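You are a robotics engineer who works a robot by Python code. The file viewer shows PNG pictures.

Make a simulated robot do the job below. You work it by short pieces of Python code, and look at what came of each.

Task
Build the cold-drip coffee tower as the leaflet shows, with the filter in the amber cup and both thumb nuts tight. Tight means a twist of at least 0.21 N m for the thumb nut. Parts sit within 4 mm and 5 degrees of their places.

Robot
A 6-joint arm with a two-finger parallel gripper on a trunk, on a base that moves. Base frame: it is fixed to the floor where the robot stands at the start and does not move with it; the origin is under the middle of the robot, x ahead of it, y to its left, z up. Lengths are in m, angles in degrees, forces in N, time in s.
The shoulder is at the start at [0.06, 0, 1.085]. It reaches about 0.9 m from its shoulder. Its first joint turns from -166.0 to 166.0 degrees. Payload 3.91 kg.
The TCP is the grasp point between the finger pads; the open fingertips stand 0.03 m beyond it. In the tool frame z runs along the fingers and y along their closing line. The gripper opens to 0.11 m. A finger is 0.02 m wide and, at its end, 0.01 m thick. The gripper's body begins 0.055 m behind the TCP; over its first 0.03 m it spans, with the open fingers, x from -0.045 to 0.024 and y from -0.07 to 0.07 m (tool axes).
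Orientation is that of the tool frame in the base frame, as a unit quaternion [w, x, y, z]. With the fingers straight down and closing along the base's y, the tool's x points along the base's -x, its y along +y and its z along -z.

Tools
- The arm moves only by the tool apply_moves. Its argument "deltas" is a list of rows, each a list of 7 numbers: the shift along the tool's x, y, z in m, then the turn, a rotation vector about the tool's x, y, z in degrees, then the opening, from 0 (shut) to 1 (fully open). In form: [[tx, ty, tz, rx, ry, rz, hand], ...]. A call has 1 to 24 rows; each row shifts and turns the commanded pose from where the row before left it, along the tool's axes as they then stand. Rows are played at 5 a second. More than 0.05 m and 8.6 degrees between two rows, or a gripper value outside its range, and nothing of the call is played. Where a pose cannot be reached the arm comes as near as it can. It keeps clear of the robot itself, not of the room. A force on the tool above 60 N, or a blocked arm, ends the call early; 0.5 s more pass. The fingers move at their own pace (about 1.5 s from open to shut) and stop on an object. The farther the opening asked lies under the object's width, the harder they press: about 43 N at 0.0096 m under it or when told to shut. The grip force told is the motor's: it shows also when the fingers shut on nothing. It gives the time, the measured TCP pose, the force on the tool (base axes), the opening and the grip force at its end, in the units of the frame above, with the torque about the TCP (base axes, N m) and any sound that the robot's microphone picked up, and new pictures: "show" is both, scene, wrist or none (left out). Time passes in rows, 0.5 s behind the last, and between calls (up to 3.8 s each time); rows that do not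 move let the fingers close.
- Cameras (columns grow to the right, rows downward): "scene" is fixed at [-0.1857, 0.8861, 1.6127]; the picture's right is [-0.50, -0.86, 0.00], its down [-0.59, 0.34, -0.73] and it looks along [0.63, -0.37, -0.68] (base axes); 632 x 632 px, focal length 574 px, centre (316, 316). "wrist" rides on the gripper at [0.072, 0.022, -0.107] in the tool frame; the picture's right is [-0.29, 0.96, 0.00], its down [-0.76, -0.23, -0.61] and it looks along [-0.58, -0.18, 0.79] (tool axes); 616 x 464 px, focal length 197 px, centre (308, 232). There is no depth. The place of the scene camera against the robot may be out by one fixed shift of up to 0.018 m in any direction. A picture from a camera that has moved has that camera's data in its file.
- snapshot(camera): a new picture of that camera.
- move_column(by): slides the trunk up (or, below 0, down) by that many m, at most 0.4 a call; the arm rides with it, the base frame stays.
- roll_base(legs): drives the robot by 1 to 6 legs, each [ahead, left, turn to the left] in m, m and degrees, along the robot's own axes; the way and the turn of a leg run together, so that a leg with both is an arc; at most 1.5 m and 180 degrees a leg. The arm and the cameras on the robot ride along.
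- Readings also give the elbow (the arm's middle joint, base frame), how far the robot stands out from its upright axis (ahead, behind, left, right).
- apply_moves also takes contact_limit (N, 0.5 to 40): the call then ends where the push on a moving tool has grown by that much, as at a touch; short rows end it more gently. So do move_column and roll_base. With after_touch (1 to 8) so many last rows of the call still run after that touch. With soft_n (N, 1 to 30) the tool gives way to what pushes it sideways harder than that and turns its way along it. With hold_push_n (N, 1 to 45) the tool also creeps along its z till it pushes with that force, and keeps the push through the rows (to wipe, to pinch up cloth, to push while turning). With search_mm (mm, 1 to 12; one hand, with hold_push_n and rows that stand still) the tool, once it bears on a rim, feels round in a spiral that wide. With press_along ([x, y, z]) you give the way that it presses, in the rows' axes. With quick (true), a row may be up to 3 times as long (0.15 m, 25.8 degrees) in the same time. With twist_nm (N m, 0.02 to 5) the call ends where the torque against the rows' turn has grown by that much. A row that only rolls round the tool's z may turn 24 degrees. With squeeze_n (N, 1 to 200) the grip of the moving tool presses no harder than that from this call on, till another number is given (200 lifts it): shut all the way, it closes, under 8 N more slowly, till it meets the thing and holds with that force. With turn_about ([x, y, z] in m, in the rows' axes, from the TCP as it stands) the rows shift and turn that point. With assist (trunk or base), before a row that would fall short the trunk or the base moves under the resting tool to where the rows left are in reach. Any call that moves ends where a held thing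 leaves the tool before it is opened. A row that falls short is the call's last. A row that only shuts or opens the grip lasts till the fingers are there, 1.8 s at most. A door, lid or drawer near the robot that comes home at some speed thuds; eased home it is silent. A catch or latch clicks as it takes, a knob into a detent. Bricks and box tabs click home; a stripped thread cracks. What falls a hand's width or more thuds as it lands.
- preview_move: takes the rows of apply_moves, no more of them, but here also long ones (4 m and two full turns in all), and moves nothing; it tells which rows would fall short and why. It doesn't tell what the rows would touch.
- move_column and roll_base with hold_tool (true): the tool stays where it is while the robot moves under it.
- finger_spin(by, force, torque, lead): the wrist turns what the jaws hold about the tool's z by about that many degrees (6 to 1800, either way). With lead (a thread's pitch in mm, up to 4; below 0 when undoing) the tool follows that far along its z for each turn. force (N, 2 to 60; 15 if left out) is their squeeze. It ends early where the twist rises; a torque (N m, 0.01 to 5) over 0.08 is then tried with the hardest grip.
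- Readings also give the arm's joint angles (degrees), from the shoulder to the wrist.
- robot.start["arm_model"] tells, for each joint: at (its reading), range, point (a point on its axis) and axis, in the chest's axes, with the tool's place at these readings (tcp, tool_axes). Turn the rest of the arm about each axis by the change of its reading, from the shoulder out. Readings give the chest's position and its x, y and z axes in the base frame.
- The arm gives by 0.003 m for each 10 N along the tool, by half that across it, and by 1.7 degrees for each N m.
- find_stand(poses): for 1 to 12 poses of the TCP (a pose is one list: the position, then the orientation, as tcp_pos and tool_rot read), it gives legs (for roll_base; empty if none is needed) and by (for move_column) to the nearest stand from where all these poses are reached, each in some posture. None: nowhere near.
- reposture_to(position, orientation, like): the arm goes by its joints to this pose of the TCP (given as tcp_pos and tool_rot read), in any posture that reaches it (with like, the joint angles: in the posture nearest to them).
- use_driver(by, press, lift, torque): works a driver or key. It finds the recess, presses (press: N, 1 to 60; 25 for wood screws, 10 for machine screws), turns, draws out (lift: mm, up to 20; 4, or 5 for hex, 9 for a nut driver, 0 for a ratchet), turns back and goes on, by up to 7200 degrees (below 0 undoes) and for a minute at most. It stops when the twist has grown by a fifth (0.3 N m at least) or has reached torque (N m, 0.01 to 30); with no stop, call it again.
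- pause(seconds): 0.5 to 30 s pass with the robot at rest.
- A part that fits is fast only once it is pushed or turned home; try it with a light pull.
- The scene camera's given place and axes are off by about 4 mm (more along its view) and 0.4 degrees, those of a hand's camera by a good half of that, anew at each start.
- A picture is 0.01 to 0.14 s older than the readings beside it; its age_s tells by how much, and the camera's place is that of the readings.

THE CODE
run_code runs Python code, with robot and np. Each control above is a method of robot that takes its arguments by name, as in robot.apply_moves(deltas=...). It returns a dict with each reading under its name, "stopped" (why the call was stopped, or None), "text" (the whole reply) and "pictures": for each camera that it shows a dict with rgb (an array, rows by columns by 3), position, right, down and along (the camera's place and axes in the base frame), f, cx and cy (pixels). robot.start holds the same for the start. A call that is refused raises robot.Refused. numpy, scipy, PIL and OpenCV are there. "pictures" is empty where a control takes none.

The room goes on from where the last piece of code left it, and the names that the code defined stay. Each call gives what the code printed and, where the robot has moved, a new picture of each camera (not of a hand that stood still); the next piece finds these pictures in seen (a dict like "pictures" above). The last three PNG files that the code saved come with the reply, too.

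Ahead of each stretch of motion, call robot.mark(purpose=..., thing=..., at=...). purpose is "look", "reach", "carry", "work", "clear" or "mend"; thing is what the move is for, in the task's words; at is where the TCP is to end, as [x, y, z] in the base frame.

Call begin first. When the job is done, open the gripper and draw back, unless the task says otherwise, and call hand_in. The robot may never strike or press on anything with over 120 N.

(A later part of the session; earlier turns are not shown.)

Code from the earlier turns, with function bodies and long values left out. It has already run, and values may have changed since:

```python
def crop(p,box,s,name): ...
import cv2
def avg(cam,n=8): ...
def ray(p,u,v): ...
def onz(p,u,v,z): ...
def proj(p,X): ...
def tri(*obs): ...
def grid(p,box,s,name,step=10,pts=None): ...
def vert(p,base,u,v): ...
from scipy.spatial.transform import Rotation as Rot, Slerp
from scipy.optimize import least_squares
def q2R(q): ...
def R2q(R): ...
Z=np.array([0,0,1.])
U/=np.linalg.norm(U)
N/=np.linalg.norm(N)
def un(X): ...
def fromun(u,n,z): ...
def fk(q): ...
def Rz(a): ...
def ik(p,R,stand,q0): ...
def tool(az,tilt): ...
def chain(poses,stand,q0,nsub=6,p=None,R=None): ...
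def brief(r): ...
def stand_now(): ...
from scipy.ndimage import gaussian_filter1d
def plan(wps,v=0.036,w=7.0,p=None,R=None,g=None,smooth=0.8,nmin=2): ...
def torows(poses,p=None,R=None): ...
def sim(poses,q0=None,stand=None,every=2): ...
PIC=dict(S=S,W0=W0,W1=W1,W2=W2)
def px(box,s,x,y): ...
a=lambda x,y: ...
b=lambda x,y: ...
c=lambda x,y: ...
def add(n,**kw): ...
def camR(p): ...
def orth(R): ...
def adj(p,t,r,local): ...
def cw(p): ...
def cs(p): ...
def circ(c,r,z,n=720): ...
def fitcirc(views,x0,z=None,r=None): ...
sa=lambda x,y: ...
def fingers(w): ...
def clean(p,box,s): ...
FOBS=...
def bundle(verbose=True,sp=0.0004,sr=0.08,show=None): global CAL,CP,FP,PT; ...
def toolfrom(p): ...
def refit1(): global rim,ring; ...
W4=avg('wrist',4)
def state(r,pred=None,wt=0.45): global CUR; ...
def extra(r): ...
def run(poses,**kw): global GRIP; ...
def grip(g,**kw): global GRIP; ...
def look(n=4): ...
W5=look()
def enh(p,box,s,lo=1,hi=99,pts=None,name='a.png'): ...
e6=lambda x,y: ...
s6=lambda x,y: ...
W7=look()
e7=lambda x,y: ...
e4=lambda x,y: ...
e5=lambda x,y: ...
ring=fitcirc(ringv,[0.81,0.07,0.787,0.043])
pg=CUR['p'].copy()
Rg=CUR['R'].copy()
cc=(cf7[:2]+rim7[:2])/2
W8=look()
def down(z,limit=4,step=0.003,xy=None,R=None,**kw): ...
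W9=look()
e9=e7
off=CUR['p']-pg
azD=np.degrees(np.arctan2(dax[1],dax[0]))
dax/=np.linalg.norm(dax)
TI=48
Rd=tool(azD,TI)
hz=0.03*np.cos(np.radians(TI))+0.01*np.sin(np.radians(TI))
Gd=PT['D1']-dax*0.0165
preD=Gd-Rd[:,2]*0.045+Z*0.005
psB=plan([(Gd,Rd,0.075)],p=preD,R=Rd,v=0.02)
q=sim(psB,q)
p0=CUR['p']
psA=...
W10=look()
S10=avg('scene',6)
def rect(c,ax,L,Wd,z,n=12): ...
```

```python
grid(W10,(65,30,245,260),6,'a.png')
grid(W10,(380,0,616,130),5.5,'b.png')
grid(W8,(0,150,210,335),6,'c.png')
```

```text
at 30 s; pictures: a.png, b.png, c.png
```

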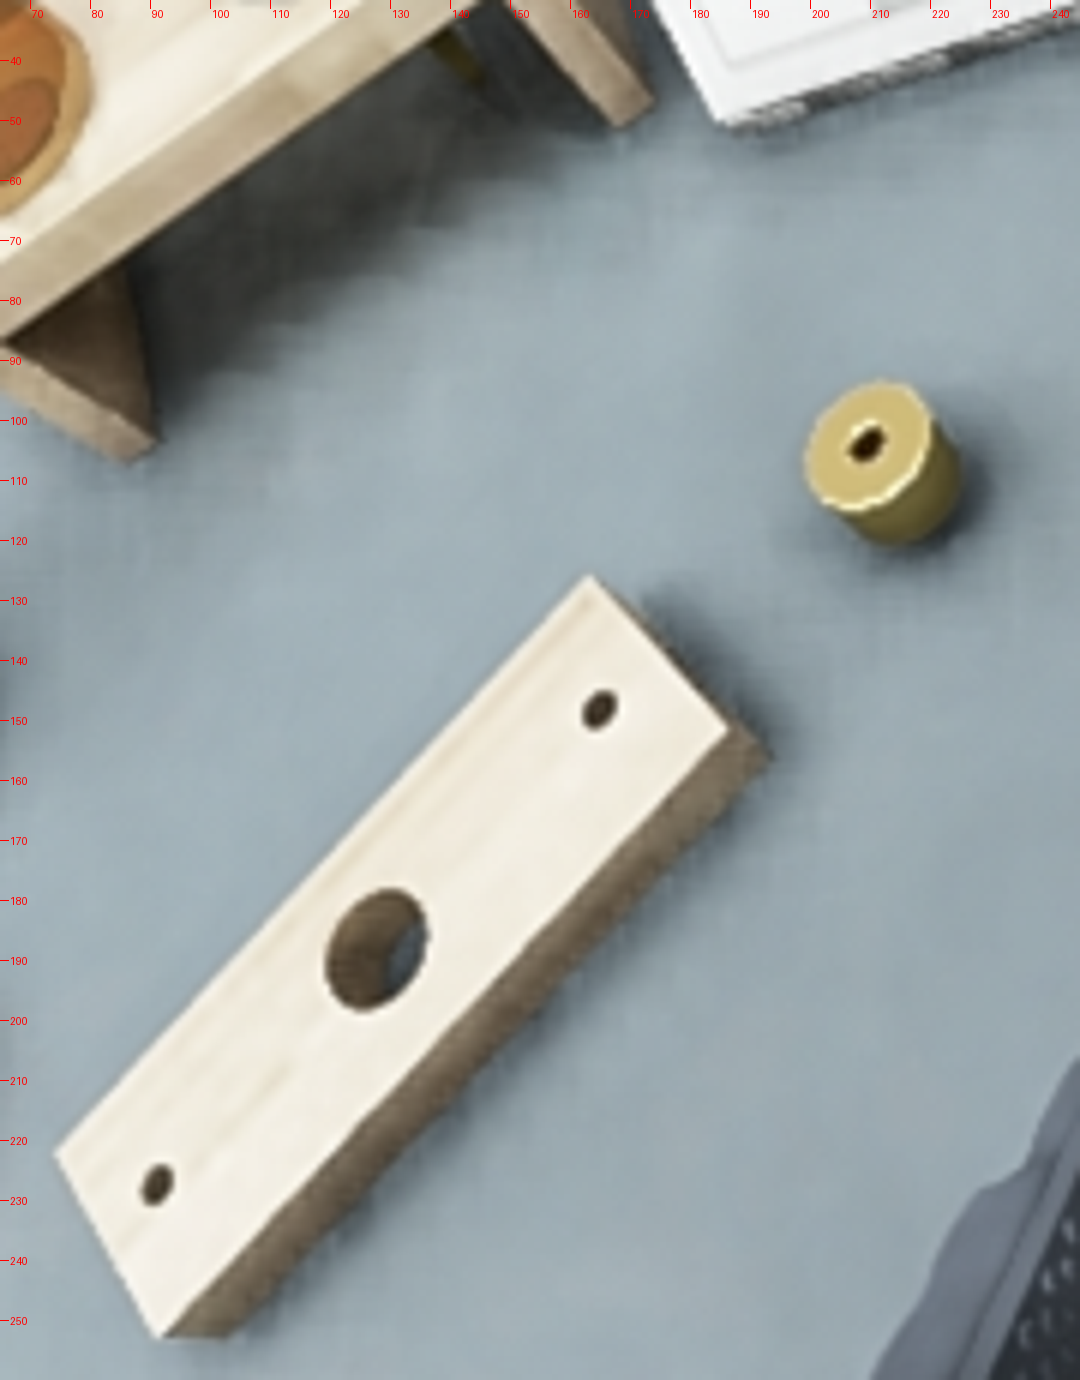

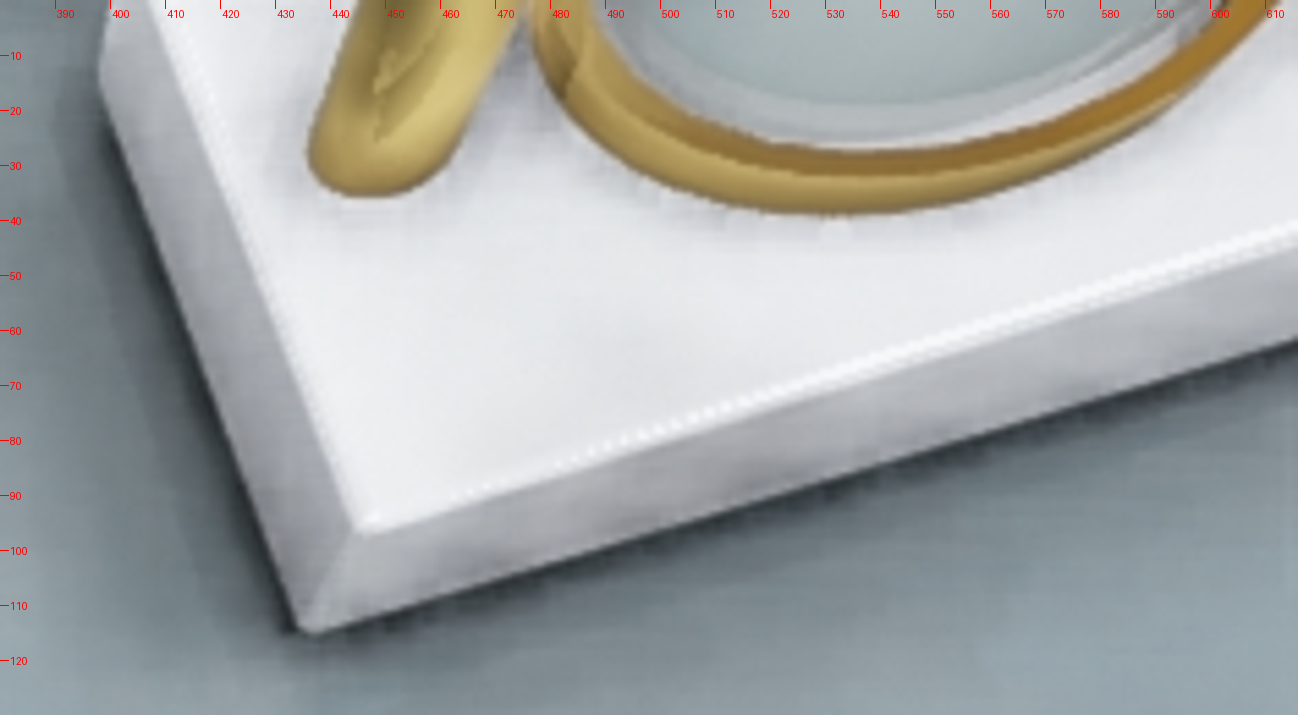

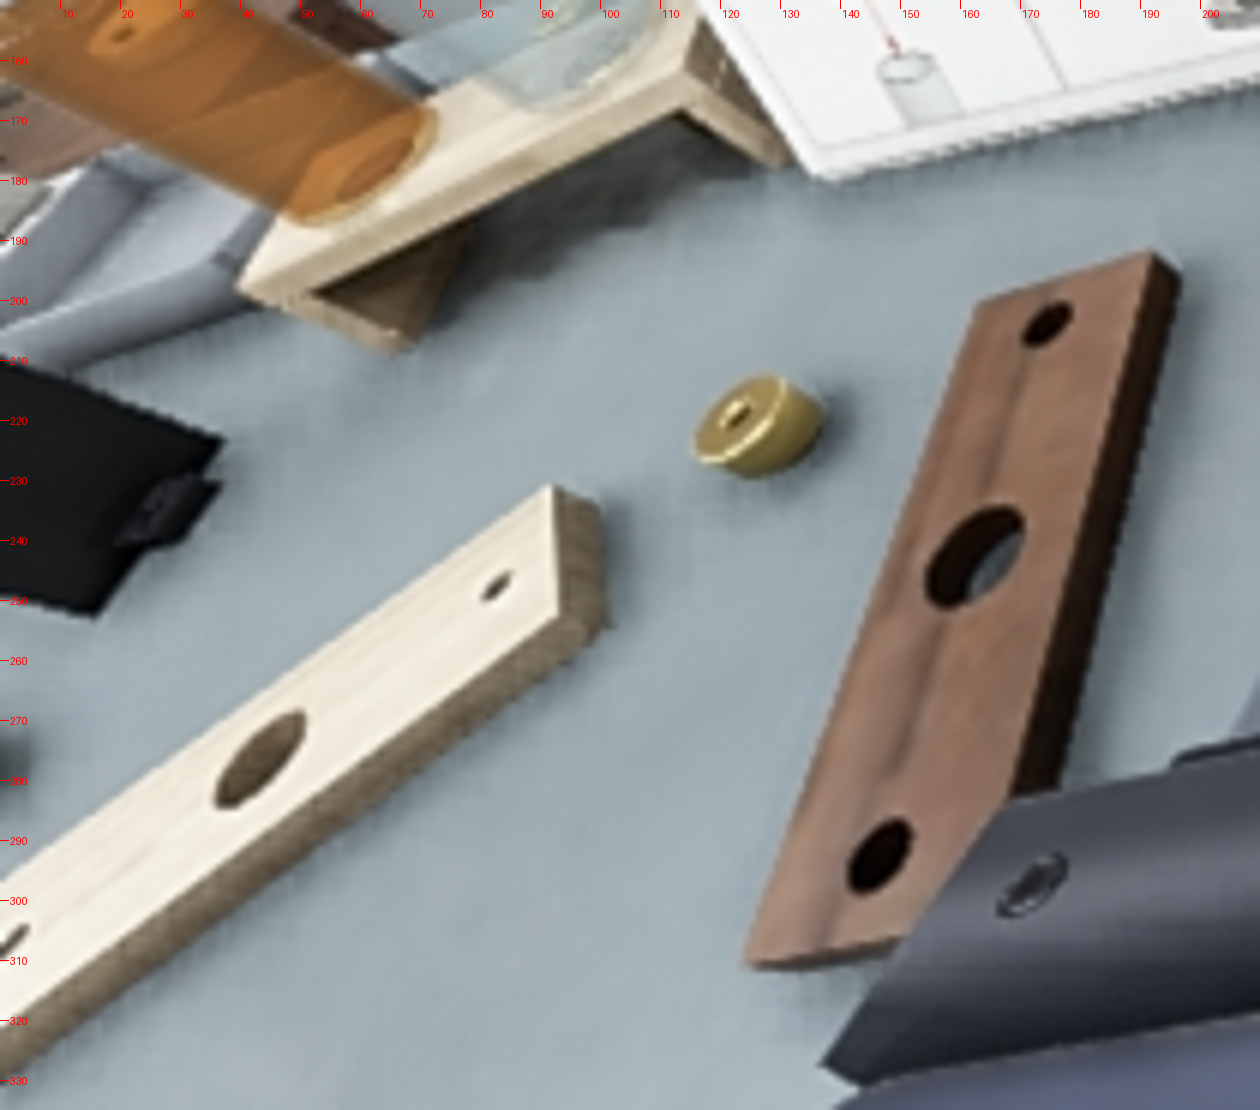

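```python
PIC.update(W10=W10,W8=W8,W5=W5,W9=W9,W4=W4)
A10=lambda x,y:px((215,50),6,x,y);B10=lambda x,y:px((65,30),6,x,y);C10=lambda x,y:px((380,0),5.5,x,y);C8=lambda x,y:px((0,150),6,x,y)
add('D3',W10=A10(422,146),W8=C8(1047.5,324));add('D2',W10=A10(489,458.5),W8=C8(976,557));add('D1',W10=A10(563.5,813.5),W8=C8(880,856))
add('Dc1',W10=A10(421,951),W8=C8(743,964));add('Dc2',W10=A10(755,861));add('Dc3',W10=A10(548,19),W8=C8(1154,250),W5=e5(108,707))
add('Dc4',W10=A10(273,129),W8=C8(979,302),W2=b(1028,195))
add('Db1',W10=A10(443,969),W2=b(880,770));add('Db2',W10=A10(757,886),W2=b(1085,716));add('Db3',W8=C8(1184,276),W2=b(1223,170))
add('L1',W10=B10(157.5,1184.5));add('L2',W10=B10(377,949.5),W8=C8(260.5,759));add('L3',W10=B10(599.5,709.5),W8=C8(496.5,587))
add('Lc1',W10=B10(729,729),W8=C8(559,616));add('Lc2',W10=B10(589,573),W8=C8(553,484));add('Lc3',W10=B10(157,1340));add('Lc4',W10=B10(53,1153))
add('nut1',W10=B10(867,443),W8=C8(737,415));add('lf',W10=B10(722,124),W8=C8(815,180))
add('fa',W5=e5(603,309),W9=e9(498,221),W4=e4(417,444),W8=e9(508,58))
add('faL',W5=e5(487,332),W9=e9(327,261),W4=e4(327,469),W2=a(436,337),W8=e9(375,95));add('faR',W5=e5(725,283),W9=e9(681,177),W4=e4(511,419),W2=a(657,276),W8=e9(651,16))
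add('M3',W4=e4(238,653),W9=e9(172,600),W5=e5(388,562));add('M1',W4=e4(170,971))
FOBS+= [(0.078,-1,1,*A10(237,922)),(0.078,-1,-1,*A10(295,1030)),(0.078,1,1,*A10(834,757))]
bundle(show=['D1','D2','D3','Dc1','Dc2','Dc3','Db1','Db2','Db3','M1','M3','collA','collB','L1','L2','L3','nut1'])
from scipy.ndimage import map_coordinates
def brass(p):
    A=p['rgb'].astype(float);return (A[...,0]-A[...,2])/(A.sum(2)/3+20)
def samp(F,uv): return map_coordinates(F,[uv[...,1]-0.5,uv[...,0]-0.5],order=1,mode='nearest')
def sil(p,c,r,z):
    d=np.r_[c[:2]-p['position'][:2],0];D=np.linalg.norm(d);d/=D;e=np.cross(Z,d);s=r/D;cc=np.sqrt(1-s*s)
    return [np.r_[c[:2],z]-d*r*s+sg*e*r*cc for sg in(-1,1)],e
def postedges(p,c,r,zs,mask=None,rng=3.0):
    F=p['rgb'].astype(float);out=[]
    for z in zs:
        Xs,e=sil(p,c,r,z)
        for sg,X in zip((-1,1),Xs):
            if (X-p['position'])@p['along']<0.02: continue
            a0=proj(p,X);t=proj(p,X+Z*1e-4)-a0;t/=np.linalg.norm(t);n=np.array([t[1],-t[0]])
            if n@(proj(p,X+sg*e*1e-4)-a0)<0:n=-n
            h,w=F.shape[:2]
            if not(5<a0[0]<w-5 and 5<a0[1]<h-5):continue
            if mask is not None and not mask(*a0):continue
            s=np.arange(-rng-1,rng+1.01,0.1)
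            uv=a0+s[:,None,None]*n+np.arange(-1.5,1.6,1)[None,:,None]*t
            V=np.stack([samp(F[...,k],uv).mean(1) for k in range(3)],1)
            g=np.linalg.norm(gaussian_filter1d(V,5,axis=0,order=1),axis=1);g[:10]=0;g[-10:]=0;i=g.argmax()
            if g[i]<1.5 or i<=10 or i>=len(s)-11:continue
            out.append((z,sg,a0+s[i]*n,n))
    return out
def fitpost(views,c,r,zs,fixr=False,rng=3.0):
    x=np.r_[c[:2],r]
    for it in range(2):
        E=[(k,p,postedges(p,x,x[2],zs,m,rng if it==0 else 1.5)) for k,p,m in views]
        def f(y): return np.array([(proj(p,sil(p,y,r if fixr else y[2],z)[0][(sg+1)//2])-uv)@n for k,p,ed in E for z,sg,uv,n in ed]+[(y[2]-r)*1e-2])
        s=least_squares(f,x,loss='soft_l1',f_scale=0.3,x_scale=0.001);x=s.x
    i=0;txt=''
    for k,p,ed in E:
        e=s.fun[i:i+len(ed)];i+=len(ed)
        if len(ed): txt+=f' {k}:{len(ed)} {np.median(e*np.array([q[1] for q in ed])):+.2f}'
    print('post',x,'un',un(np.r_[x[:2],0])[:2],'mad',np.median(np.abs(s.fun)).round(2),txt);return x
handmask=lambda u,v: v<165 or (u<215 and v<230)
V=[(k,CP[k],handmask) for k in ('W2','W4','W5','W8','W9')]+[('S',CP['S'],None)]
for nm in ('collA','collB'):
    lo=fitpost(V,PT[nm],0.009,np.arange(0.80,0.89,0.005));up=fitpost(V,PT[nm],0.006,np.arange(0.905,1.04,0.005))
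```

```text
scene [-0.7677 -0.1758 -6.809 ] [ 0.2332 -0.137  -0.1999] wrist [ 1.7049  0.8697 -0.9799] [-0.132   0.1412 -0.2799] sd [0.2183 0.4296 0.8363] finger [-0.8787  0.5947  0.1015]
rms 0.1858172491239783 [('Lc1', 'W0', array([-0.7, -0.2])), ('M1', 'W2', array([ 0.7, -0.6]))]
finger res [ 0.1  0.4  0.  -0.6  0.1 -0.2  1.5  1.6 -0.1  0.3 -0.3 -0.1 -0.3 -0.1  0.2 -0.2  0.1 -0.1 -0.2 -0.1]
W0 [-0.05  0.13 -0.04] [0.03 0.05 0.02]
W1 [ 0.18 -0.33  0.04] [-0.07 -0.03 -0.05]
W2 [ 0.25 -0.85 -0.32] [-0.09  0.02  0.05]
W10 [ 0.22  0.48 -0.22] [ 0.01 -0.06 -0.01]
W8 [0.03 0.26 0.46] [ 0.03 -0.04 -0.03]
W5 [-0.11  0.13  0.01] [0.03 0.03 0.02]
W9 [-0.3   0.1   0.19] [0.02 0.   0.05]
W4 [-0.24 -0.13 -0.07] [-0.04  0.05 -0.  ]
D1 [0.6    0.1987 0.7712] [-0.1721  0.6082  0.7712] [0.5 0.6 0.9]
D2 [0.6561 0.2365 0.7712] [-0.1722  0.6759  0.7712] [0.5 0.6 0.9]
D3 [0.7125 0.2746 0.7715] [-0.1723  0.7439  0.7715] [0.6 0.7 0.9]
Db1 [0.5708 0.2118 0.761 ] [-0.1449  0.5913  0.761 ] [0.5 0.7 1.1]
Db2 [0.6019 0.1666 0.7605] [-0.1996  0.5917  0.7605] [0.6 0.6 1. ]
Db3 [0.7443 0.2723 0.7533] [-0.1921  0.7689  0.7533] [ 4.2 16.6 10.2]
Dc1 [0.5709 0.2125 0.7703] [-0.1443  0.5918  0.7703] [0.5 0.6 0.9]
Dc2 [0.602  0.1666 0.771 ] [-0.1997  0.5918  0.771 ] [0.5 0.5 0.9]
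Dc3 [0.742 0.261 0.771] [-0.2001  0.7607  0.771 ] [0.6 0.7 0.9]
L1 [0.4651 0.4428 0.7712] [0.1057 0.6334 0.7712] [0.7 1.1 1.2]
L2 [0.5276 0.4158 0.7712] [0.0483 0.67   0.7712] [0.6 1.  1.1]
L3 [0.5901 0.3888 0.7715] [-0.0091  0.7066  0.7715] [0.6 0.9 1.1]
M1 [0.7034 0.1125 0.7861] [-0.3014  0.6455  0.7861] [0.6 0.6 0.9]
M3 [0.8101 0.183  0.7864] [-0.3029  0.7733  0.7864] [0.7 0.7 0.9]
collA [0.7679 0.1298 0.8967] [-0.3233  0.7085  0.8967] [0.7 0.9 0.8]
collB [0.8423 0.0161 0.8972] [-0.4591  0.7064  0.8972] [1.  0.8 0.8]
nut1 [0.6563 0.351  0.7745] [-0.0776  0.7402  0.7745] [0.6 0.8 1. ]
post [0.7682 0.1297 0.0105] un [-0.3235  0.7087] mad 0.22  W2:26 -0.29 W4:32 +0.12 W8:24 -0.29 W9:18 +0.18 S:36 +0.22
post [0.7679 0.1286 0.0066] un [-0.3243  0.7079] mad 0.39  W2:43 -0.54 W4:25 +0.20 W5:41 +0.10 W8:15 -1.01 W9:7 +0.77 S:54 +0.27
post [0.8429 0.0164 0.0106] un [-0.4592  0.707 ] mad 0.2  W2:36 -0.12 W4:36 +0.11 W5:9 +0.28 W8:36 +0.24 W9:18 -0.44 S:35 +0.18
post [0.842  0.0157 0.0067] un [-0.4593  0.7059] mad 0.21  W2:27 -0.20 W4:9 +0.30 W5:23 +0.25 W8:2 -0.49 W9:1 -1.72 S:54 -0.03
at 30 s; pictures: none, as the robot has not moved
```

```python
POSTA=np.array([0.7681,0.1293,0]);POSTB=np.array([0.8425,0.0161,0])
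dax=PT['D3']-PT['D1'];azD=np.degrees(np.arctan2(dax[1],dax[0]));dax[2]=0;dax/=np.linalg.norm(dax);print(azD)
Rd=tool(azD,TI)
# pose estimate corrected by the fit of the last picture
CUR['p']=CUR['p']+np.array([0.0002,0.0005,-0.0002])
Gd=PT['D1']-dax*0.0165;Gd[2]=0.761+hz+0.0012
robot.mark(purpose='reach',thing='dark shelf',at=Gd.tolist())
run(plan([(Gd+Z*0.006-dax*0.004,Rd,0.072)],v=0.016))
r=run([(Gd+Z*0.003-dax*0.002,Rd,0.072),(Gd,Rd,0.072)],contact_limit=4)
r=grip(0)
W11=look()
grid(cw(W11),(205,60,395,260),6,'a.png',pts=proj(cw(W11),np.r_[rect(PT['D2'],dax,0.169,0.055,0.7712),[PT['D1'],PT['D2'],PT['D3']]]))
```

```text
34.01080297805315
t 31.1 stop None tcp [0.582, 0.1853, 0.7973] rot [-0.119, 0.873, 0.266, 0.39] F [0.6, 0.8, 0.2] T [0.01, 0.02, -0.05] w 0.0716 g 0.0 q [1.7, 65.7, 0.0, 122.7, 148.3, 55.2, -6.0]
est [0.5827 0.1863 0.7964] un [-0.1726  0.5869  0.7964] meas err mm [-0.6 -1.6  1.3] deg [ 0.01 -0.13 -0.05]
t 32.0 stop None tcp [0.585, 0.1896, 0.7893] rot [-0.119, 0.873, 0.266, 0.39] F [0.0, 0.5, 0.1] T [0.03, -0.05, -0.01] w 0.0716 g 0.0 q [0.9, 67.0, 0.0, 121.6, 149.0, 55.4, -6.0]
est [0.5856 0.1894 0.7896] un [-0.1717  0.591   0.7896] meas err mm [-1.3 -0.1 -0.3] deg [-0.   -0.08 -0.05]
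t 33.0 stop None tcp [0.585, 0.1894, 0.7897] rot [-0.121, 0.875, 0.263, 0.388] F [0.1, 0.6, 2.8] T [0.04, 0.03, 0.05] w 0.0552 g 42.5 q [1.0, 66.7, 0.0, 121.5, 148.5, 54.9, -5.2]
  > mean force: [0.06, -0.04, 1.46]
est [0.5851 0.1893 0.7898]
at 33 s; pictures: scene, wrist, a.png
```

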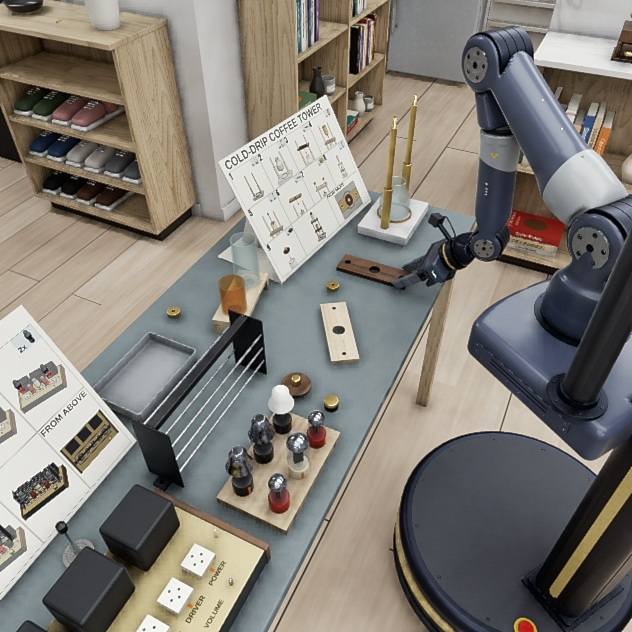

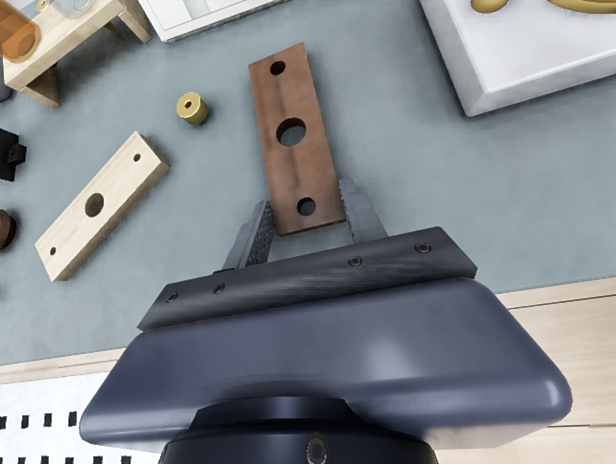

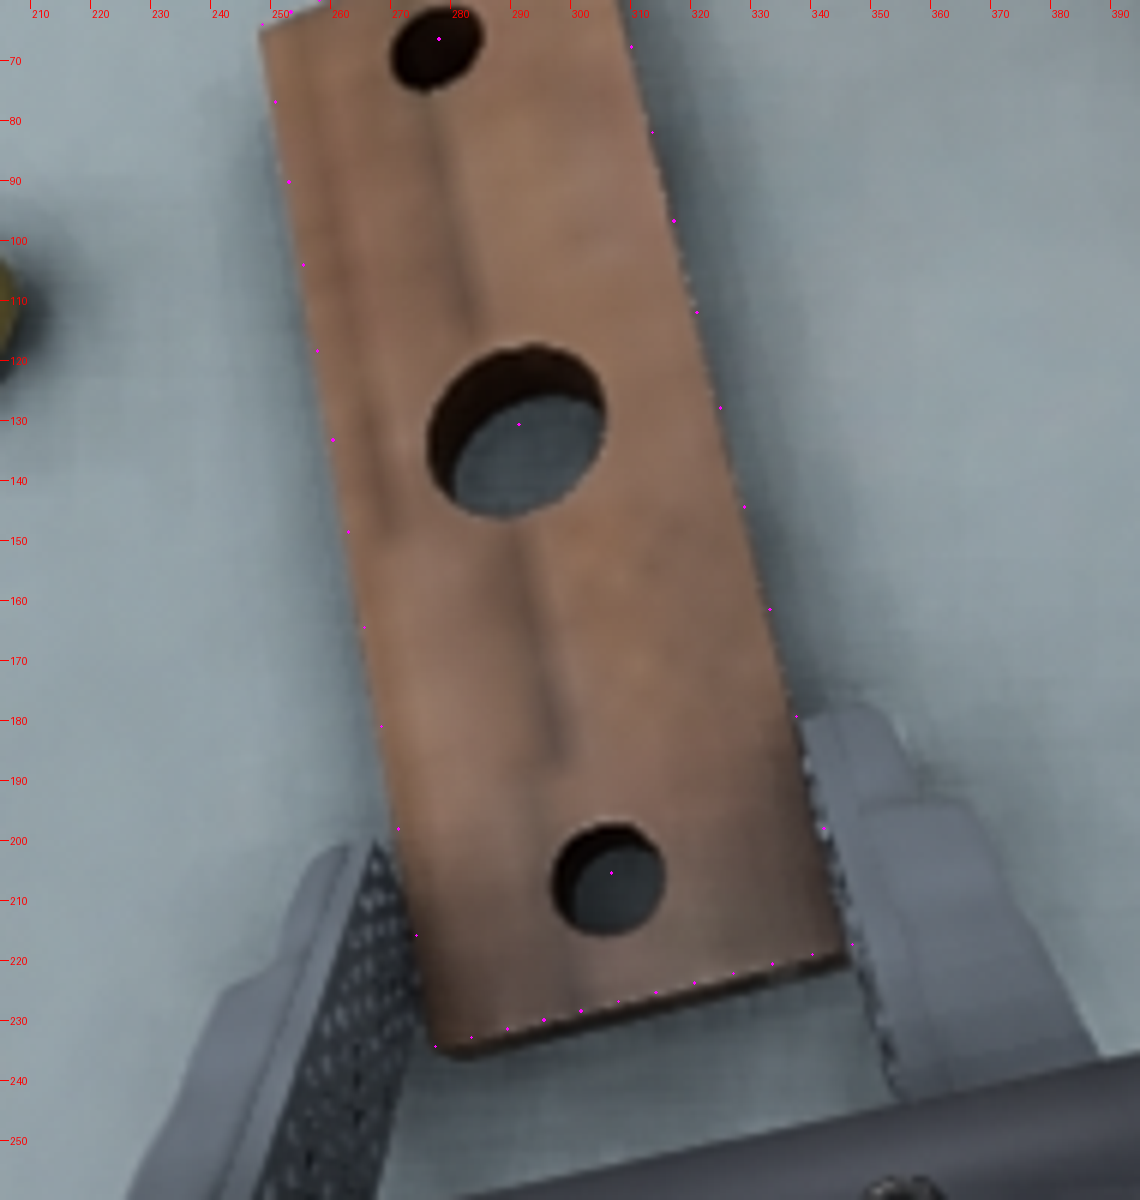

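```python
for P_,qs in ((POSTA,[(388.2,188.7),(394,128),(395,116)]),(POSTB,[(407.6,163.6),(414.4,105),(415.4,94)])):
    print([vert(CP['S'],P_,*q_)[2].round(4) for q_ in qs])
def blob(p,uv,rad,dark=True,ch=None):
    """centre of a dark hole near uv, by its edge, as an ellipse"""
    F=p['rgb'].astype(float);F=F.mean(2) if ch is None else ch(F)
    c0=np.array(uv,float)
    for it in range(3):
        th=np.linspace(0,2*np.pi,48,endpoint=False);s=np.arange(0.4*rad,1.7*rad,0.05)
        D=np.stack([np.cos(th),np.sin(th)],1);V=samp(F,c0+D[:,None]*s[None,:,None])
        g=gaussian_filter1d(V,8,axis=1,order=1)*(1 if dark else -1);pts=c0+D*s[g.argmax(1)][:,None]
        keep=np.ones(len(pts),bool)
        for k in range(3):
            el=cv2.fitEllipse(pts[keep].astype(np.float32));cc=np.array(el[0]);an=np.radians(el[2]);M=np.array([[np.cos(an),np.sin(an)],[-np.sin(an),np.cos(an)]])
            e=(np.linalg.norm((pts-cc)@M.T/(np.array(el[1])/2),axis=1)-1)*rad;keep=np.abs(e)<max(0.3,2.5*np.median(np.abs(e)))
        c0=cc
    return pts[keep],el
red=lambda F:F[...,0]-0.5*F[...,2]
c11=cw(W11);H11=[]
for uv,rad in (((306.5,206.4),9.5),((291,131.8),14.7),((277.8,68),7.3)):
    pts,el=blob(c11,uv,rad,ch=red);H11.append(fitcirc([(c11,pts)],np.r_[onz(c11,*uv,0.7712),0.007],z=0.7712))
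print('spacing',np.linalg.norm(H11[0][:2]-H11[2][:2]))
pD,RD=CUR['p'].copy(),CUR['R'].copy()
hn=RD.T@(H11[0][:3]-pD);hf=RD.T@(H11[2][:3]-pD);upT=RD.T@Z;print(hn,hf,upT)
stand=stand_now()
def fkw(q,stand=None):
    stand=stand or stand_now();p,R,P=fk(q);M=Rz(stand[2]);o=np.array([stand[0],stand[1],stand[3]]);return M@p+o,M@R,P@M.T+o
print(fkw(CUR['q'])[0]-CUR['p'],Rot.from_matrix(fkw(CUR['q'])[1]@CUR['R'].T).as_rotvec(degrees=True))
pax=POSTB-POSTA;azP=np.degrees(np.arctan2(pax[1],pax[0]));pax/=np.linalg.norm(pax)
sax=RD@(hf-hn);Rs=Rz(azP-np.degrees(np.arctan2(sax[1],sax[0])))@RD
def shelfpose(ztop): 
    mid=(POSTA+POSTB)/2+Z*ztop;return mid-Rs@((hn+hf)/2)
hov=shelfpose(1.103);print(hov,un(hov))
qh,e=ik(hov,Rs,stand,[-23,30,0,83,125,-67,102]);print(qh,e)
for z in (0.85,0.95,1.05,1.12):
    q,e=ik(np.r_[pD[:2],z],RD,stand,CUR['q']);print(z,q.round(0))
print(ik(shelfpose(0.907),Rs,stand,qh))
```

```text
[np.float64(0.896), np.float64(1.0474), np.float64(1.0746)]
[np.float64(0.8964), np.float64(1.0476), np.float64(1.0736)]
circle [0.599  0.1988 0.7712 0.0076] un [-0.1714  0.6074  0.7712] rms 0.13
circle [0.6551 0.2367 0.7712 0.0133] un [-0.1715  0.6752  0.7712] rms 0.1
circle [0.7114 0.2747 0.7712 0.0074] un [-0.1716  0.743   0.7712] rms 0.13
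spacing 0.13561009246992115
[-0.0026 -0.0001  0.0249] [ 0.0881 -0.0005  0.1257] [ 0.7432 -0.0033 -0.6691]
[-0.0009 -0.0006  0.0014] [ 0.2312  0.0637 -0.0523]
[0.7588 0.1434 1.1216] [-0.3069  0.7086  1.1216]
[-19.4481  35.0155   0.      74.7225 128.2958 -66.9244  96.5337] 1.919472359870141e-09
0.85 [  1.  54.   0. 126. 145.  48.   0.]
0.95 [  1.  31.   0. 129. 129.  33.  21.]
1.05 [  1.  10.   0. 126.  86.  25.  70.]
1.12 [  1.  -0.   0. 120.  56.  31. 103.]
(array([-19.442 ,  53.9283,   0.    ,  81.6593, 115.36  , -53.0315, 121.8868]), np.float64(2.724113571538125e-10))
at 33 s; pictures: none, as the robot has not moved
```

```python
from scipy.interpolate import PchipInterpolator, CubicSpline
sx=(hf-hn)/np.linalg.norm(hf-hn);sy=np.cross(upT,sx)
SH=np.array([(hn+hf)/2+sx*a_+sy*b_-upT*c_ for a_ in np.linspace(-.0845,.0845,15) for b_ in np.linspace(-.0275,.0275,5) for c_ in (0,0.01)])
def postclear(X):
    d=[]
    for P_ in (POSTA,POSTB):
        h=np.linalg.norm(X[:,:2]-P_[:2],axis=1)-0.007;v=X[:,2]-1.075
        d.append(np.hypot(np.maximum(h,0),np.maximum(v,0)).min())
    return min(d)
qk=np.array([CUR['q'],[1,54,0,126,145,48,0],[0,30,0,124,142,27,17],[-4,16,0,112,138,0,42],[-12,17,0,94,134,-38,72],qh+np.array([0,-3,0,0,1,-2,-2])])
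tk=np.array([0,1.0,2.2,3.3,4.5,5.9])
f=PchipInterpolator(tk,qk)
tt=np.linspace(0,tk[-1],600);Q=f(tt);PR=[fkw(q)[:2] for q in Q]
ds=[max(np.linalg.norm(PR[i+1][0]-PR[i][0])/0.034,np.degrees(Rot.from_matrix(PR[i][1].T@PR[i+1][1]).magnitude())/6.8) for i in range(len(tt)-1)]
L=np.r_[0,np.cumsum(ds)];Ls=np.interp(3.3,tt,L);print(L[-1],Ls)
for l in np.arange(Ls-0.5-np.floor(Ls-0.5),L[-1],1):
    q=f(np.interp(l,L,tt));p,R,_=fkw(q);X=p+SH@R.T
    print(round(l,1),q.round(0),un(p).round(3),'tilt',(np.degrees(np.arcsin((R@sx)[2]))).round(0),np.degrees(np.arcsin((R@sy)[2])).round(0),'zmin',X[:,2].min().round(3),'post',round(postclear(X),3),'nmax',(X@N).max().round(3))
```

```text
19.016658929524223 9.768043687240596
0.3 [  1.  65.   0. 123. 148.  54.  -5.] [-0.169  0.587  0.8  ] tilt 0.0 0.0 zmin 0.771 post 0.121 nmax 0.757
1.3 [  1.  58.   0. 126. 146.  50.  -2.] [-0.168  0.586  0.833] tilt -0.0 0.0 zmin 0.803 post 0.123 nmax 0.755
2.3 [  1.  51.   0. 126. 145.  46.   1.] [-0.178  0.596  0.864] tilt 1.0 -1.0 zmin 0.835 post 0.11 nmax 0.766
3.3 [  1.  45.   0. 126. 144.  42.   5.] [-0.191  0.606  0.894] tilt 1.0 -2.0 zmin 0.864 post 0.094 nmax 0.777
4.3 [  1.  39.   0. 125. 143.  36.   9.] [-0.203  0.613  0.925] tilt 2.0 -3.0 zmin 0.895 post 0.077 nmax 0.785
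5.3 [  0.  32.   0. 124. 142.  30.  14.] [-0.215  0.618  0.956] tilt 2.0 -3.0 zmin 0.926 post 0.059 nmax 0.79
6.3 [ -0.  27.   0. 123. 141.  23.  21.] [-0.228  0.622  0.987] tilt 2.0 -3.0 zmin 0.957 post 0.038 nmax 0.793
7.3 [ -1.  22.   0. 121. 140.  17.  26.] [-0.24   0.63   1.018] tilt 3.0 -3.0 zmin 0.988 post 0.022 nmax 0.801
8.3 [ -2.  19.   0. 118. 140.  11.  32.] [-0.252  0.639  1.048] tilt 4.0 -2.0 zmin 1.019 post 0.007 nmax 0.808
9.3 [ -3.  16.   0. 114. 139.   4.  38.] [-0.265  0.648  1.078] tilt 5.0 -1.0 zmin 1.049 post 0.0 nmax 0.813
10.3 [ -5.  16.   0. 110. 138.  -4.  45.] [-0.276  0.653  1.091] tilt 3.0 0.0 zmin 1.062 post 0.0 nmax 0.811
11.3 [ -6.  16.   0. 107. 137. -12.  52.] [-0.285  0.657  1.102] tilt 1.0 1.0 zmin 1.072 post 0.0 nmax 0.806
12.3 [ -8.  16.   0. 103. 136. -19.  58.] [-0.292  0.66   1.114] tilt -0.0 2.0 zmin 1.084 post 0.011 nmax 0.797
13.3 [-10.  17.   0. 100. 135. -27.  64.] [-0.298  0.662  1.128] tilt -1.0 3.0 zmin 1.096 post 0.025 nmax 0.787
14.3 [-11.  17.   0.  96. 134. -35.  69.] [-0.301  0.665  1.145] tilt -1.0 3.0 zmin 1.111 post 0.038 nmax 0.775
15.3 [-13.  17.   0.  92. 133. -42.  75.] [-0.304  0.667  1.163] tilt -1.0 4.0 zmin 1.13 post 0.055 nmax 0.762
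16.3 [-15.  19.   0.  88. 132. -49.  80.] [-0.306  0.672  1.172] tilt -1.0 4.0 zmin 1.138 post 0.064 nmax 0.749
17.3 [-16.  23.   0.  83. 131. -57.  86.] [-0.307  0.679  1.171] tilt -1.0 4.0 zmin 1.137 post 0.064 nmax 0.737
18.3 [-18.  27.   0.  79. 130. -64.  91.] [-0.306  0.689  1.161] tilt -1.0 2.0 zmin 1.129 post 0.055 nmax 0.727
at 33 s; pictures: none, as the robot has not moved
```

```python
def mkpath(qk,tk,ts,show=True,v=0.034,w=6.8):
    f=PchipInterpolator(tk,qk)
    tt=np.linspace(0,tk[-1],600);Q=f(tt);PR=[fkw(q)[:2] for q in Q]
    ds=[max(np.linalg.norm(PR[i+1][0]-PR[i][0])/v,np.degrees(Rot.from_matrix(PR[i][1].T@PR[i+1][1]).magnitude())/w) for i in range(len(tt)-1)]
    L=np.r_[0,np.cumsum(ds)];Ls=np.interp(ts,tt,L)
    n1=int(np.ceil(Ls-0.5+0.9));w1=np.ones(n1);w1[:2]=[0.35,0.75];l1=np.cumsum(w1)/w1.sum()*(Ls-0.5)
    n2=int(np.ceil(L[-1]-Ls-0.5+0.9));w2=np.ones(n2);w2[-2:]=[0.75,0.35];l2=Ls+0.5+np.r_[0,np.cumsum(w2)/w2.sum()*(L[-1]-Ls-0.5)]
    out=[]
    for l in np.r_[l1,l2]:
        q=f(np.interp(l,L,tt));p,R,_=fkw(q);out.append((p,R,q))
    return out
qk=np.array([CUR['q'],[-1,54,0,125,147,48,-1],[-7,30,0,123,146,27,14],[-12,15,0,113,139,0,41],[-16,18,0,95,133,-36,72],qh+np.array([0,-2,0,0,0.7,-1.3,-1.3])])
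tk=np.array([0,1.0,2.2,3.3,4.5,5.6])
pp=mkpath(qk,tk,3.3)
for p,R,q in pp:
    X=p+SH@R.T
    print(q.round(0),un(p).round(3),'tilt',(np.degrees(np.arcsin((R@sx)[2]))).round(0),np.degrees(np.arcsin((R@sy)[2])).round(0),'zmin',X[:,2].min().round(3),'post',round(postclear(X),3),'nmax',(X@N).max().round(3))
dp=CUR['p']-fkw(CUR['q'])[0];dR=CUR['R']@fkw(CUR['q'])[1].T
ps=[(p+dp,dR@R,0) for p,R,q in pp]
ps[-1]=(hov+Z*0.012,Rs,0);ps.append((hov+Z*0.003,Rs,0));ps.append((hov,Rs,0))
rows=np.array(torows(ps));print(len(rows),np.linalg.norm(rows[:,:3],axis=1).max(),np.linalg.norm(rows[:,3:6],axis=1).max())
print(robot.preview_move(deltas=rows.tolist()[:24])['text'])
```

```text
[  1.  64.   0. 123. 148.  54.  -5.] [-0.169  0.589  0.803] tilt 0.0 -0.0 zmin 0.774 post 0.121 nmax 0.759
[ -0.  59.   0. 124. 147.  51.  -3.] [-0.168  0.593  0.828] tilt 0.0 -1.0 zmin 0.799 post 0.123 nmax 0.763
[ -1.  53.   0. 125. 147.  47.  -0.] [-0.171  0.606  0.859] tilt 1.0 -2.0 zmin 0.829 post 0.119 nmax 0.776
[ -3.  47.   0. 125. 147.  43.   2.] [-0.176  0.62   0.889] tilt 2.0 -3.0 zmin 0.859 post 0.113 nmax 0.79
[ -4.  40.   0. 124. 147.  38.   6.] [-0.179  0.632  0.921] tilt 3.0 -4.0 zmin 0.89 post 0.108 nmax 0.803
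[ -6.  34.   0. 124. 146.  32.  10.] [-0.181  0.642  0.953] tilt 3.0 -4.0 zmin 0.922 post 0.103 nmax 0.813
[ -8.  28.   0. 123. 146.  24.  16.] [-0.183  0.649  0.986] tilt 3.0 -4.0 zmin 0.956 post 0.098 nmax 0.821
[ -9.  23.   0. 121. 144.  18.  22.] [-0.187  0.657  1.018] tilt 4.0 -3.0 zmin 0.988 post 0.091 nmax 0.83
[-10.  19.   0. 118. 142.  12.  29.] [-0.193  0.665  1.05 ] tilt 5.0 -2.0 zmin 1.021 post 0.082 nmax 0.838
[-11.  15.   0. 115. 140.   4.  37.] [-0.203  0.673  1.081] tilt 5.0 -1.0 zmin 1.052 post 0.068 nmax 0.843
[-13.  15.   0. 111. 138.  -4.  44.] [-0.214  0.676  1.091] tilt 3.0 0.0 zmin 1.062 post 0.051 nmax 0.843
[-13.  15.   0. 108. 137. -11.  51.] [-0.226  0.679  1.099] tilt 1.0 1.0 zmin 1.07 post 0.035 nmax 0.839
[-14.  16.   0. 105. 136. -17.  57.] [-0.238  0.682  1.108] tilt -0.0 2.0 zmin 1.078 post 0.018 nmax 0.833
[-15.  16.   0. 102. 135. -24.  62.] [-0.25   0.684  1.119] tilt -1.0 2.0 zmin 1.086 post 0.013 nmax 0.824
[-15.  17.   0.  98. 134. -30.  67.] [-0.261  0.685  1.13 ] tilt -1.0 3.0 zmin 1.096 post 0.024 nmax 0.814
[-16.  18.   0.  95. 133. -37.  72.] [-0.271  0.686  1.142] tilt -1.0 3.0 zmin 1.108 post 0.037 nmax 0.801
[-17.  20.   0.  91. 132. -43.  77.] [-0.28   0.688  1.151] tilt -1.0 3.0 zmin 1.117 post 0.046 nmax 0.788
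[-17.  22.   0.  87. 131. -49.  82.] [-0.288  0.69   1.154] tilt -1.0 3.0 zmin 1.12 post 0.045 nmax 0.773
[-18.  25.   0.  83. 130. -55.  86.] [-0.295  0.694  1.152] tilt -1.0 2.0 zmin 1.118 post 0.043 nmax 0.758
[-19.  29.   0.  79. 130. -61.  91.] [-0.301  0.698  1.147] tilt -1.0 1.0 zmin 1.114 post 0.04 nmax 0.743
[-19.  32.   0.  76. 129. -66.  94.] [-0.304  0.701  1.141] tilt -0.0 1.0 zmin 1.111 post 0.036 nmax 0.732
[-19.  33.   0.  75. 129. -68.  95.] [-0.305  0.702  1.138] tilt -0.0 0.0 zmin 1.11 post 0.035 nmax 0.73
24 0.033755900541618894 6.789272305572888
every row is in reach
at 33 s; pictures: scene, wrist
```

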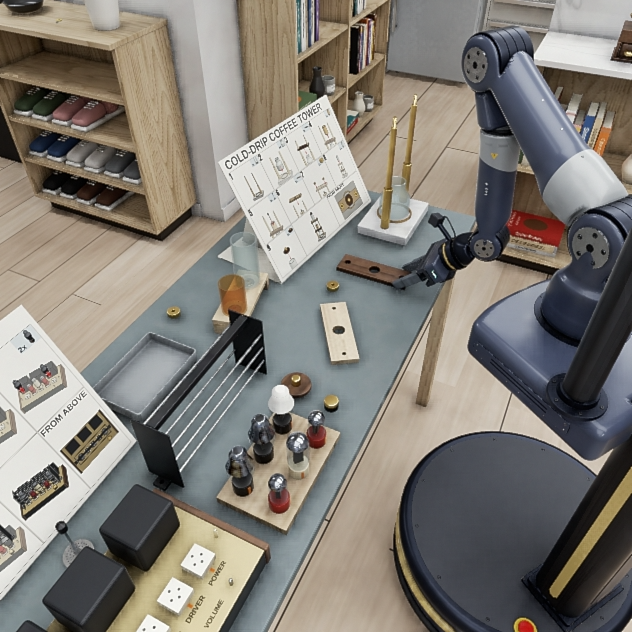

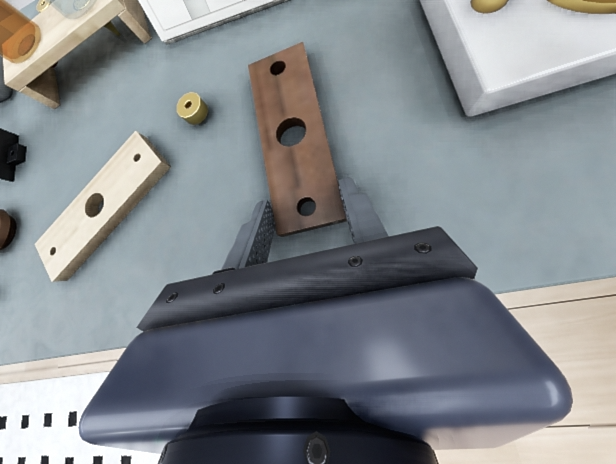

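```python
qk=np.array([CUR['q'],[-1,54,0,125,147,48,-1],[-7,29,0,123,146,27,14],[-13,12,0,111,139,0,41],[-17,16,0,94,133,-37,72],qh+np.array([0,-2,0,0,0.7,-1.3,-1.3])])
pp=mkpath(qk,tk,3.3)
print([round(postclear(p+SH@R.T),3) for p,R,q in pp]);print([round(float(np.degrees(np.arcsin((R@sx)[2])))) for p,R,q in pp])
ps=[(p+dp,dR@R,0) for p,R,q in pp]
ps[-1]=(hov+Z*0.012,Rs,0);ps.append((hov+Z*0.003,Rs,0));ps.append((hov,Rs,0));print(len(ps))
robot.mark(purpose='carry',thing='dark shelf',at=shelfpose(0.907).tolist())
run(ps[:3])
W12=look()
for uv,rad in (((306.5,206.4),9.5),((291,131.8),14.7),((277.8,68),7.3)):
    print(np.round(blob(W11,uv,rad,ch=red)[1][0],2),np.round(blob(W12,uv,rad,ch=red)[1][0],2))
rows=torows(ps[3:]);print(robot.preview_move(deltas=rows)['text'])
```

```text
[np.float64(0.121), np.float64(0.123), np.float64(0.12), np.float64(0.114), np.float64(0.109), np.float64(0.104), np.float64(0.101), np.float64(0.097), np.float64(0.093), np.float64(0.089), np.float64(0.084), np.float64(0.08), np.float64(0.072), np.float64(0.061), np.float64(0.053), np.float64(0.049), np.float64(0.053), np.float64(0.061), np.float64(0.066), np.float64(0.064), np.float64(0.056), np.float64(0.047), np.float64(0.039), np.float64(0.035)]
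[0, 0, 1, 2, 3, 4, 4, 5, 6, 8, 9, 10, 8, 6, 4, 2, 1, 1, 0, 0, -1, -1, 0, 0]
26
t 34.3 stop None tcp [0.597, 0.1977, 0.8538] rot [-0.111, 0.868, 0.279, 0.396] F [0.4, 0.1, -1.0] T [-0.05, 0.05, 0.04] w 0.0552 g 42.8 q [-1.0, 53.5, 0.0, 124.9, 146.9, 47.4, -1.0]
est [0.5969 0.1981 0.8529] un [-0.1708  0.6052  0.8529] meas err mm [1.4 0.3 1.6] deg [-0.12  0.1   0.06]
[306.41 206.76] [306.67 207.21]
[291.08 131.87] [291.14 131.81]
[277.76  67.94] [277.78  67.88]
every row is in reach
at 34 s; pictures: scene, wrist
```

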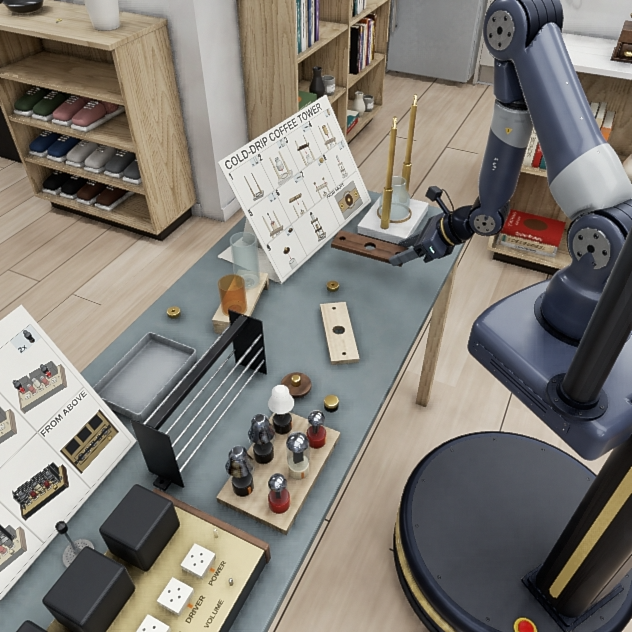

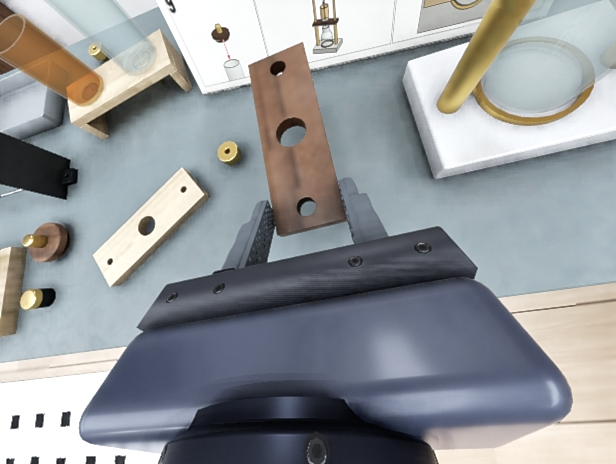

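```python
run(ps[3:])
W13=look(6);S13=avg('scene',6)
def postpts(P_): return np.concatenate([circ(P_,r_,z_,12) for r_,z_ in ((0.003,1.074),(0.0065,1.0475),(0.0105,0.897))])
grid(cw(W13),(225,30,385,300),4.5,'a.png',pts=proj(cw(W13),np.r_[postpts(POSTA),postpts(POSTB)]))
X=np.array([CUR['p']+CUR['R']@h for h in (hn,hf)])
grid(cs(S13),(360,60,450,150),11,'b.png',pts=proj(cs(S13),np.r_[X,[POSTA+Z*1.074,POSTB+Z*1.074]]))
```

```text
t 39.9 stop None tcp [0.7582, 0.1453, 1.1229] rot [0.193, 0.804, -0.434, 0.359] F [0.5, 0.2, -0.6] T [0.05, 0.02, -0.01] w 0.0552 g 42.4 q [-19.5, 34.6, 0.0, 75.3, 128.1, -66.8, 96.6]
est [0.7586 0.1441 1.122 ] un [-0.3062  0.7088  1.122 ] meas err mm [-0.4  1.4  0.7] deg [-0.11 -0.01  0.1 ]
at 40 s; pictures: scene, wrist, a.png, b.png
```

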